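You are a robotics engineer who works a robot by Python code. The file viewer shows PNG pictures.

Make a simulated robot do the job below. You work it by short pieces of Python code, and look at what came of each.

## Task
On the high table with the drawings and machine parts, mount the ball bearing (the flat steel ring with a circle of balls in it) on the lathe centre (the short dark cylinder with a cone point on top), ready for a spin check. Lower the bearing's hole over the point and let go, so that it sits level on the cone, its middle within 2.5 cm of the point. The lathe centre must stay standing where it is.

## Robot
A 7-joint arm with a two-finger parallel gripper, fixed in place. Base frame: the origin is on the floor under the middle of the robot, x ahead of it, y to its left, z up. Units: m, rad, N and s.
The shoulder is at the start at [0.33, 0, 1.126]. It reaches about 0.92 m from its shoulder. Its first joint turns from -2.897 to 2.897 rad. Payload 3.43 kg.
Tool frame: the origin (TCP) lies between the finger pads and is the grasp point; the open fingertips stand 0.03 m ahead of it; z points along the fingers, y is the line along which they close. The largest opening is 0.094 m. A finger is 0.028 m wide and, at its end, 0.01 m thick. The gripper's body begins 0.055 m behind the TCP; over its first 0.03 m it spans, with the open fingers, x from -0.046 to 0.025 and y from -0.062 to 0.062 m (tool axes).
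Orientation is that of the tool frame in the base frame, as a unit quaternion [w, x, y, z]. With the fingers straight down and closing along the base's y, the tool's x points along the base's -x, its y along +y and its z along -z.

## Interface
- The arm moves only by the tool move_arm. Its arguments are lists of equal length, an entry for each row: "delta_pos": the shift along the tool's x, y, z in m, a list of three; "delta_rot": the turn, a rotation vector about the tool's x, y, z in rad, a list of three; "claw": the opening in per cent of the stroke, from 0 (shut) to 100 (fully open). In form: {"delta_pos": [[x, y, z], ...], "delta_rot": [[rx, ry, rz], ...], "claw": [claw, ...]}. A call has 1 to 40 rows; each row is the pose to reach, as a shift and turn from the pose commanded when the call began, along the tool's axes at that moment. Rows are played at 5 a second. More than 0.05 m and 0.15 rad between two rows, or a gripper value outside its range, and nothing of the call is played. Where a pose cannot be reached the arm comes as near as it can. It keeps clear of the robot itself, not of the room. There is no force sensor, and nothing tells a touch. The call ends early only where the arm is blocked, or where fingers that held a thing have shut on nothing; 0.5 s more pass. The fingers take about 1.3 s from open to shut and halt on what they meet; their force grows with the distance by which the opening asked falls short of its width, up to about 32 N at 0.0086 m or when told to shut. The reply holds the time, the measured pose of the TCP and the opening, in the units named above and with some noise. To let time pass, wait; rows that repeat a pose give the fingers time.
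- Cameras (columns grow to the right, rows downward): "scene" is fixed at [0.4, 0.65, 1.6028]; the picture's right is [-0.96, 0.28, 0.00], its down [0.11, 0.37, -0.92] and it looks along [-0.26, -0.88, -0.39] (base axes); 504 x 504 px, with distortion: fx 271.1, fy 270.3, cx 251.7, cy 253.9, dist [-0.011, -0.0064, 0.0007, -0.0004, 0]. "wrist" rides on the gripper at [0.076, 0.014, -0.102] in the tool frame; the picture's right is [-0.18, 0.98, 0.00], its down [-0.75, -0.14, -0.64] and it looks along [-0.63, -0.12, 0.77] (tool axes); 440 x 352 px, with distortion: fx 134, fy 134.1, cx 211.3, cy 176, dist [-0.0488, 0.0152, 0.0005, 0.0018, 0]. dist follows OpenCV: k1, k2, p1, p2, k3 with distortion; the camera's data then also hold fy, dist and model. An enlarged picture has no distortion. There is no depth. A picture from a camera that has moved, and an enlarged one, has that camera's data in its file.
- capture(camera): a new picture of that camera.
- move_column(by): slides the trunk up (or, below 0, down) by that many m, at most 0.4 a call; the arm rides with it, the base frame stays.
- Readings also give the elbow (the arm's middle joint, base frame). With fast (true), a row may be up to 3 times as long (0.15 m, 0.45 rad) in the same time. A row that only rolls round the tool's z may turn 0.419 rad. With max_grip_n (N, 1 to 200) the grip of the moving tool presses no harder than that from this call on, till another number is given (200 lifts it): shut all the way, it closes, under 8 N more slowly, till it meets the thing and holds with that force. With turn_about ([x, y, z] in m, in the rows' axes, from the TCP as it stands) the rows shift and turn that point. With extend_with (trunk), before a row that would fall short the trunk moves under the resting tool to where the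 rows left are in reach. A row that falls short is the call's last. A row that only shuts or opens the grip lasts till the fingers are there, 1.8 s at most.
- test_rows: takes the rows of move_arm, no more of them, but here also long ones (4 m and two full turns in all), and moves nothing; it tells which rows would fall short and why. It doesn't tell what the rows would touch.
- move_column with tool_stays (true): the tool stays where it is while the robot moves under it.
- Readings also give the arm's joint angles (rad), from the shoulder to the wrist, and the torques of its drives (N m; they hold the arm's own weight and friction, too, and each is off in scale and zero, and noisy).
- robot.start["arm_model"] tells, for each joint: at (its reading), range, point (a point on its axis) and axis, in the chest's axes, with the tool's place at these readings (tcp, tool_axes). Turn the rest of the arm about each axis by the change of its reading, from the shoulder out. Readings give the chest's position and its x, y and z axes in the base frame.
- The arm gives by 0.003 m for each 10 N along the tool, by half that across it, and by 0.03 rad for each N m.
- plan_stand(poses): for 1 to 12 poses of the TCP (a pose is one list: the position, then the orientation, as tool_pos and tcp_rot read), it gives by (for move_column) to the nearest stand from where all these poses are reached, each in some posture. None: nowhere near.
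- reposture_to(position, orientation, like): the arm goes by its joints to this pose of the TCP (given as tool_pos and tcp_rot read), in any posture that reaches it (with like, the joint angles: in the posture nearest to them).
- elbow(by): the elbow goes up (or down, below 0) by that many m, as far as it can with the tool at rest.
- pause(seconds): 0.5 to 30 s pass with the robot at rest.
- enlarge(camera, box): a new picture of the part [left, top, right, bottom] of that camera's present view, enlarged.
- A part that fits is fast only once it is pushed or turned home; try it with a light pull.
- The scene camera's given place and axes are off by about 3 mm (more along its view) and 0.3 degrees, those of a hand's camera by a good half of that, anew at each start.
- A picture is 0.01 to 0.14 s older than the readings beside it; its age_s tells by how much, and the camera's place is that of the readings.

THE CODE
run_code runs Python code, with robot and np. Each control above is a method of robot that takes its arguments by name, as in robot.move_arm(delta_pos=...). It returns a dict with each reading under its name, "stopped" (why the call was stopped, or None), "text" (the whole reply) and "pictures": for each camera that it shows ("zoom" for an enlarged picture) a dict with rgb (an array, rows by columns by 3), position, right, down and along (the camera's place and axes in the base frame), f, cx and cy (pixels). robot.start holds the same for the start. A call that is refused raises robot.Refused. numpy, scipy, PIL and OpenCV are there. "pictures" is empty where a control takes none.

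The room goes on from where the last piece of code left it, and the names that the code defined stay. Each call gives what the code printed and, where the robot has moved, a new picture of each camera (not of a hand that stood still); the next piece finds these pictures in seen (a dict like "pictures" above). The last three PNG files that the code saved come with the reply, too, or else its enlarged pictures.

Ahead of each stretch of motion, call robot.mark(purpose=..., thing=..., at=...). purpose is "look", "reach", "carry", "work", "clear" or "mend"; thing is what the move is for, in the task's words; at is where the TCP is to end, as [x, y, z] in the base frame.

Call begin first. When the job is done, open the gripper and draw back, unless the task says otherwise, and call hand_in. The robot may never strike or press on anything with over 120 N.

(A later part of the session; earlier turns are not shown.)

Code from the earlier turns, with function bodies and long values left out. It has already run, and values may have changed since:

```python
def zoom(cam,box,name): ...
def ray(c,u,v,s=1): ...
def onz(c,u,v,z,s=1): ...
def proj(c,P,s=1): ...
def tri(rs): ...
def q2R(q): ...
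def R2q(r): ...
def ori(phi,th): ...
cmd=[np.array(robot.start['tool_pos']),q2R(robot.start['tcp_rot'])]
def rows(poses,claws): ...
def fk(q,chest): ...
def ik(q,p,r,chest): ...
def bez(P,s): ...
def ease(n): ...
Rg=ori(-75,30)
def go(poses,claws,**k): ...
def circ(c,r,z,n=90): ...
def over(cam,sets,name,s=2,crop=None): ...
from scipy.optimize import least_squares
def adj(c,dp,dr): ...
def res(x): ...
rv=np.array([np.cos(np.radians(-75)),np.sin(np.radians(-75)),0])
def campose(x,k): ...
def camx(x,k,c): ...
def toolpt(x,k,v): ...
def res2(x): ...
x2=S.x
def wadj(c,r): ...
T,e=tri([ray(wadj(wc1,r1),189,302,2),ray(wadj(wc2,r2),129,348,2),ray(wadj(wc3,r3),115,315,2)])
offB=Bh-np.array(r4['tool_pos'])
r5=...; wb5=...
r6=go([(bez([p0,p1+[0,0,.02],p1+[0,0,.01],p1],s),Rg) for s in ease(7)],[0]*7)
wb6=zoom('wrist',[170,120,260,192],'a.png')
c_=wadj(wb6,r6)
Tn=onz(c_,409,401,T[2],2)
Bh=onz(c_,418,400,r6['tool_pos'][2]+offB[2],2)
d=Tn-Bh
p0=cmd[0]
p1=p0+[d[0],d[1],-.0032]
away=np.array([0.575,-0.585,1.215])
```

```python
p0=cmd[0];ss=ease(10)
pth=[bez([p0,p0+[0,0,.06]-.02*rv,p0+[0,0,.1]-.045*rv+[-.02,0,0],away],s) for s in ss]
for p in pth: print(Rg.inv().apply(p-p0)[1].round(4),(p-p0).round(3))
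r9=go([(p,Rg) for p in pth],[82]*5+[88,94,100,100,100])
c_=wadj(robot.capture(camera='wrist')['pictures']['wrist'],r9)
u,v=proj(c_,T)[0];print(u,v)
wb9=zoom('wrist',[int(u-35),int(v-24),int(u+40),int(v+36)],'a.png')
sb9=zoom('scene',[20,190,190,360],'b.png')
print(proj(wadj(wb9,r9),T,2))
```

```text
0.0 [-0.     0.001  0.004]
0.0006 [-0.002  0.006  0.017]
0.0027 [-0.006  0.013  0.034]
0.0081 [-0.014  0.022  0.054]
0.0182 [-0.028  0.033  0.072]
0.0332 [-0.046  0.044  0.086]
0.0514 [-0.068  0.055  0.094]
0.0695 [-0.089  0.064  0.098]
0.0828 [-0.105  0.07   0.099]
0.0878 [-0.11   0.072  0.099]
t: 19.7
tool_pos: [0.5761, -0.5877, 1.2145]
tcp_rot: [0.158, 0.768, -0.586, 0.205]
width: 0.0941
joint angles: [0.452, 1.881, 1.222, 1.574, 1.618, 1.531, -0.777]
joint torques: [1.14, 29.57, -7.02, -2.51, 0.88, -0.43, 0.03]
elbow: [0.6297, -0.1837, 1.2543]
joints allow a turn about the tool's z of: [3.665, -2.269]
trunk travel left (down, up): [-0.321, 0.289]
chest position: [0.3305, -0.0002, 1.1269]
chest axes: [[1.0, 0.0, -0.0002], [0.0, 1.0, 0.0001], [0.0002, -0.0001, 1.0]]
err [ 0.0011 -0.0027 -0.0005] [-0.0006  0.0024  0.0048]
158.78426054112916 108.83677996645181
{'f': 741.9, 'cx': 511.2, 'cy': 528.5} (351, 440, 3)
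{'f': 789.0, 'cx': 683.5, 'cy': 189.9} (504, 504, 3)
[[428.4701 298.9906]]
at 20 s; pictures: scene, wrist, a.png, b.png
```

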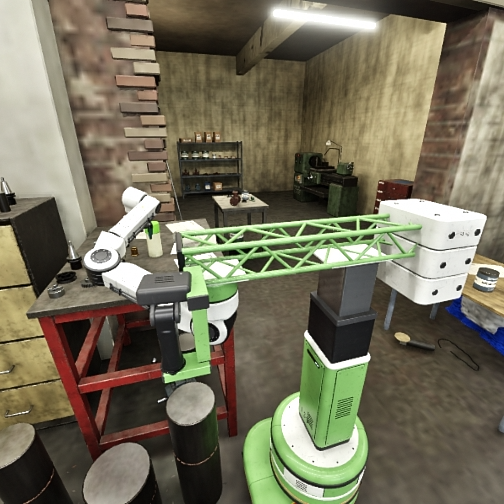

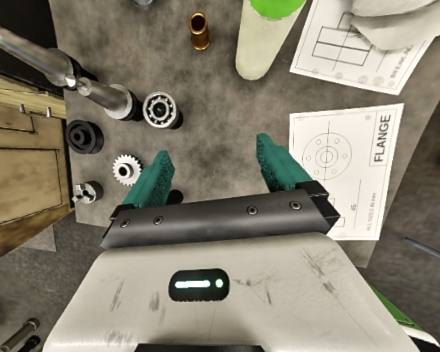

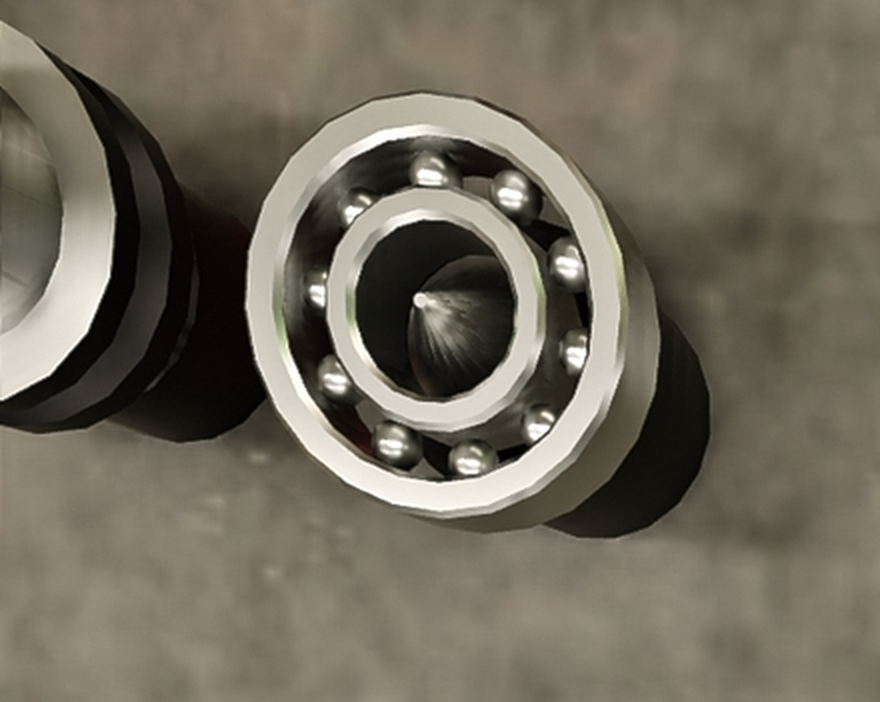

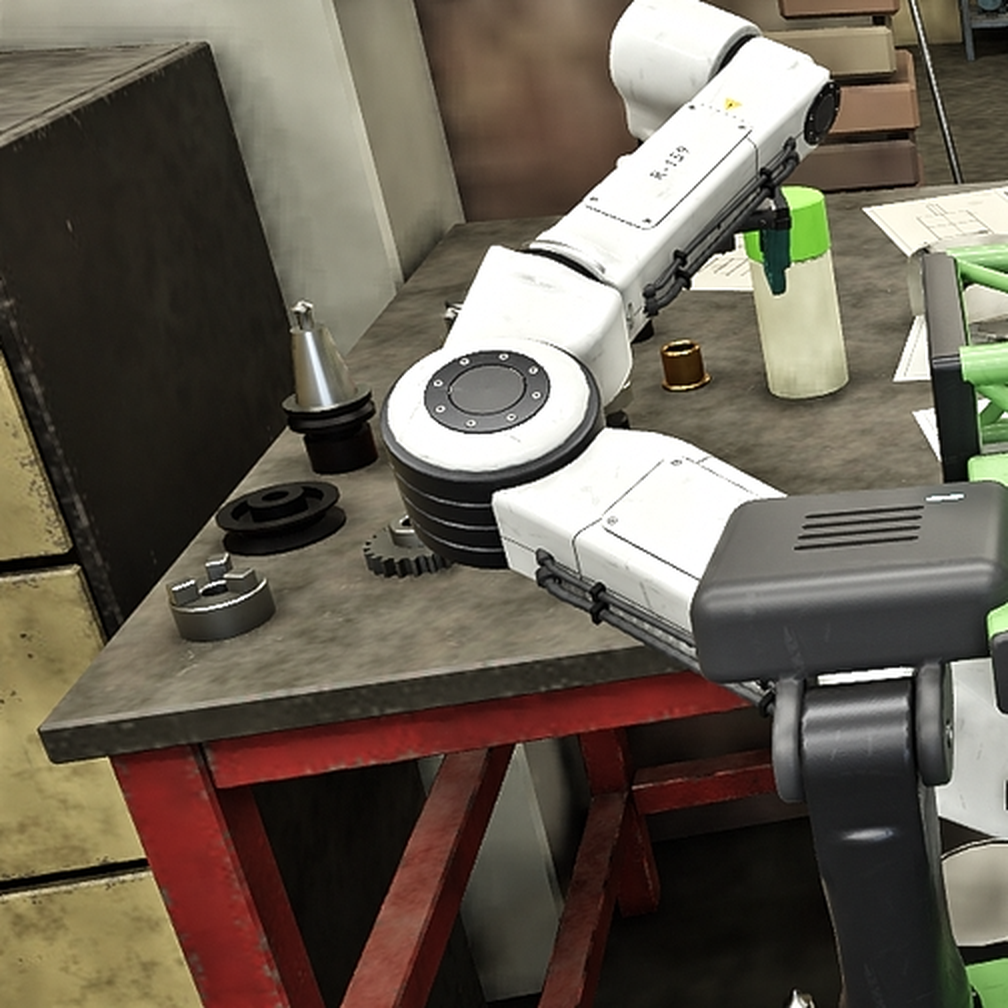

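```python
c_=wadj(wb9,r9)
tip=onz(c_,419,300,T[2],2);print('tip now',tip,'shift',tip-T)
edge=[(430,91),(378,99),(326,123),(282,164),(254,222),(245,285),(253,350),(279,416),(322,469),(375,505),(436,518),(495,512),(548,485),(590,440),(618,383),(627,318),(619,255),(594,193),(551,139),(500,107)]
def rf(x):
    n=np.array([x[3],x[4],1]);n/=np.linalg.norm(n);o_=[]
    for u,v in edge:
        o,d=ray(c_,u,v,2);P=o+d*((x[:3]-o)@n)/(d@n);o_.append(np.linalg.norm(P-x[:3])-.031)
    return o_
F=least_squares(rf,np.r_[tip,0,0]);print('middle',F.x[:3],'from point',F.x[:3]-tip,'tilt deg',np.degrees(np.hypot(*F.x[3:])))
over(c_,[circ(tip,.031,tip[2]-.005),circ(tip,.031,tip[2]-.02),circ(tip,.024,1.031)],'a.png',3)
cf=wadj(seen['wrist'],r9)
over(cf,[x2[16:31].reshape(-1,3)],'b.png',3)
```

```text
tip now [ 0.6895 -0.6663  1.1035] shift [0.0015 0.0003 0.    ]
middle [ 0.6901 -0.6666  1.0974] from point [ 0.0006 -0.0003 -0.0061] tilt deg 0.9840393617309521
at 20 s; pictures: a.png, b.png
```

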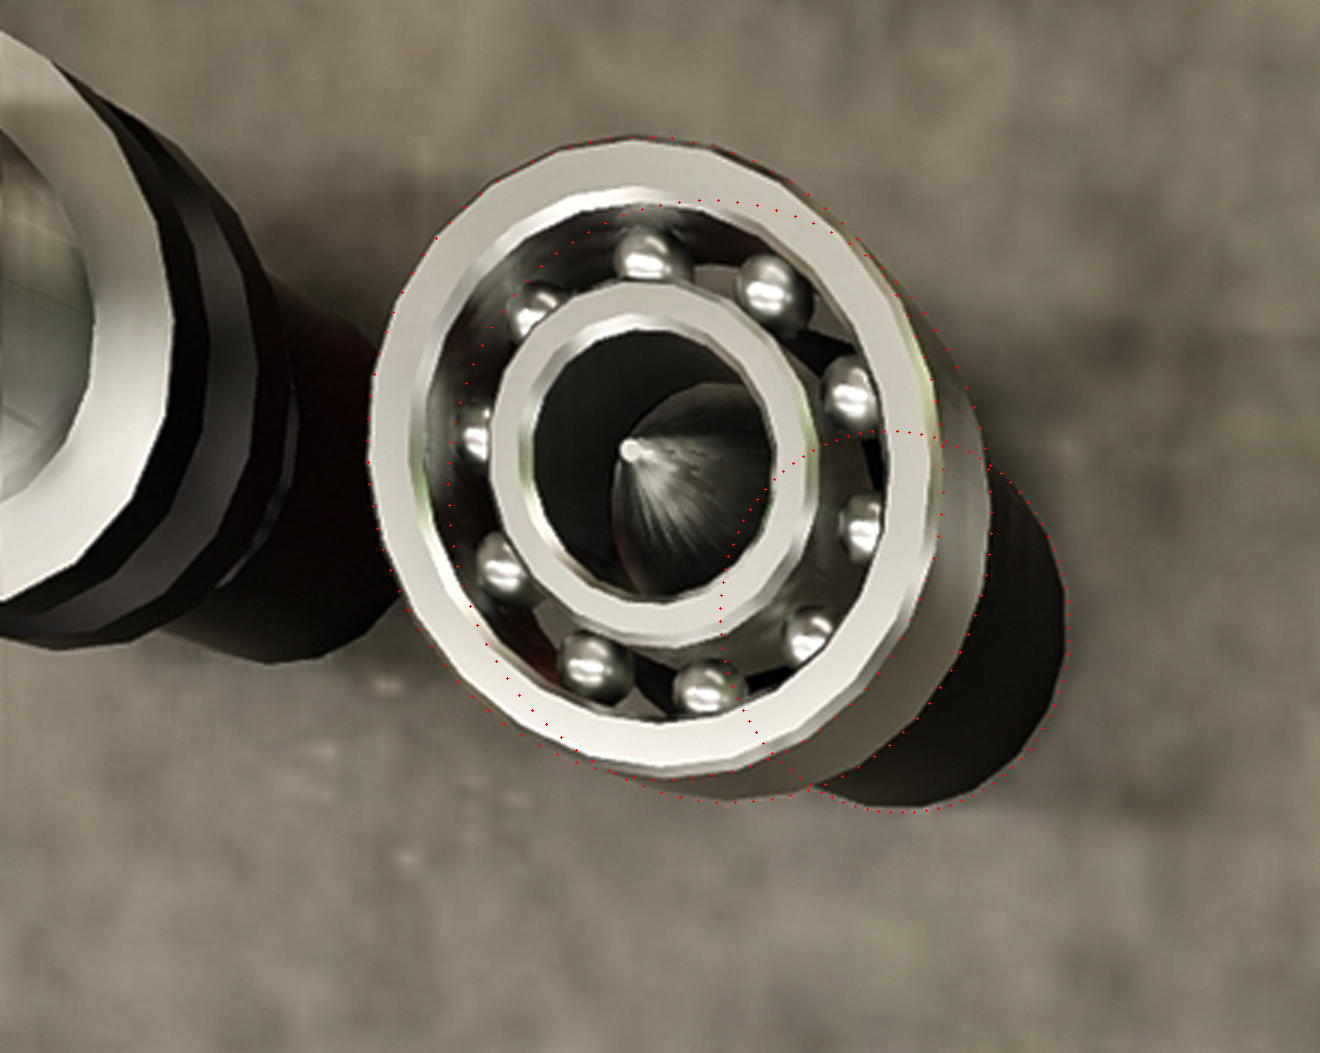

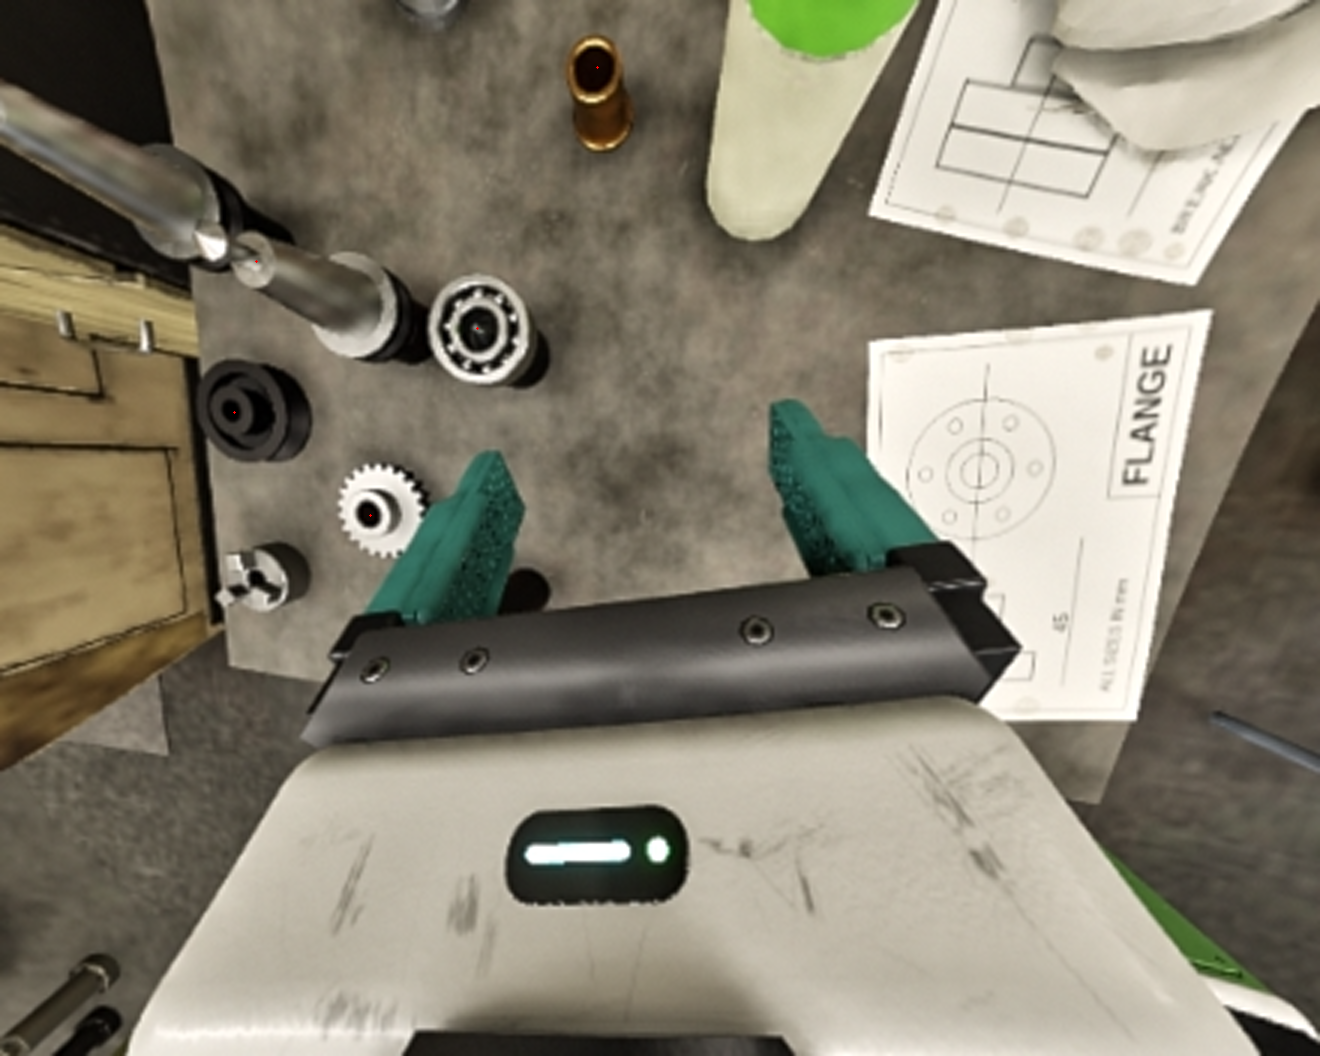

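Request:
hand_in()

```text
Handed in.
```

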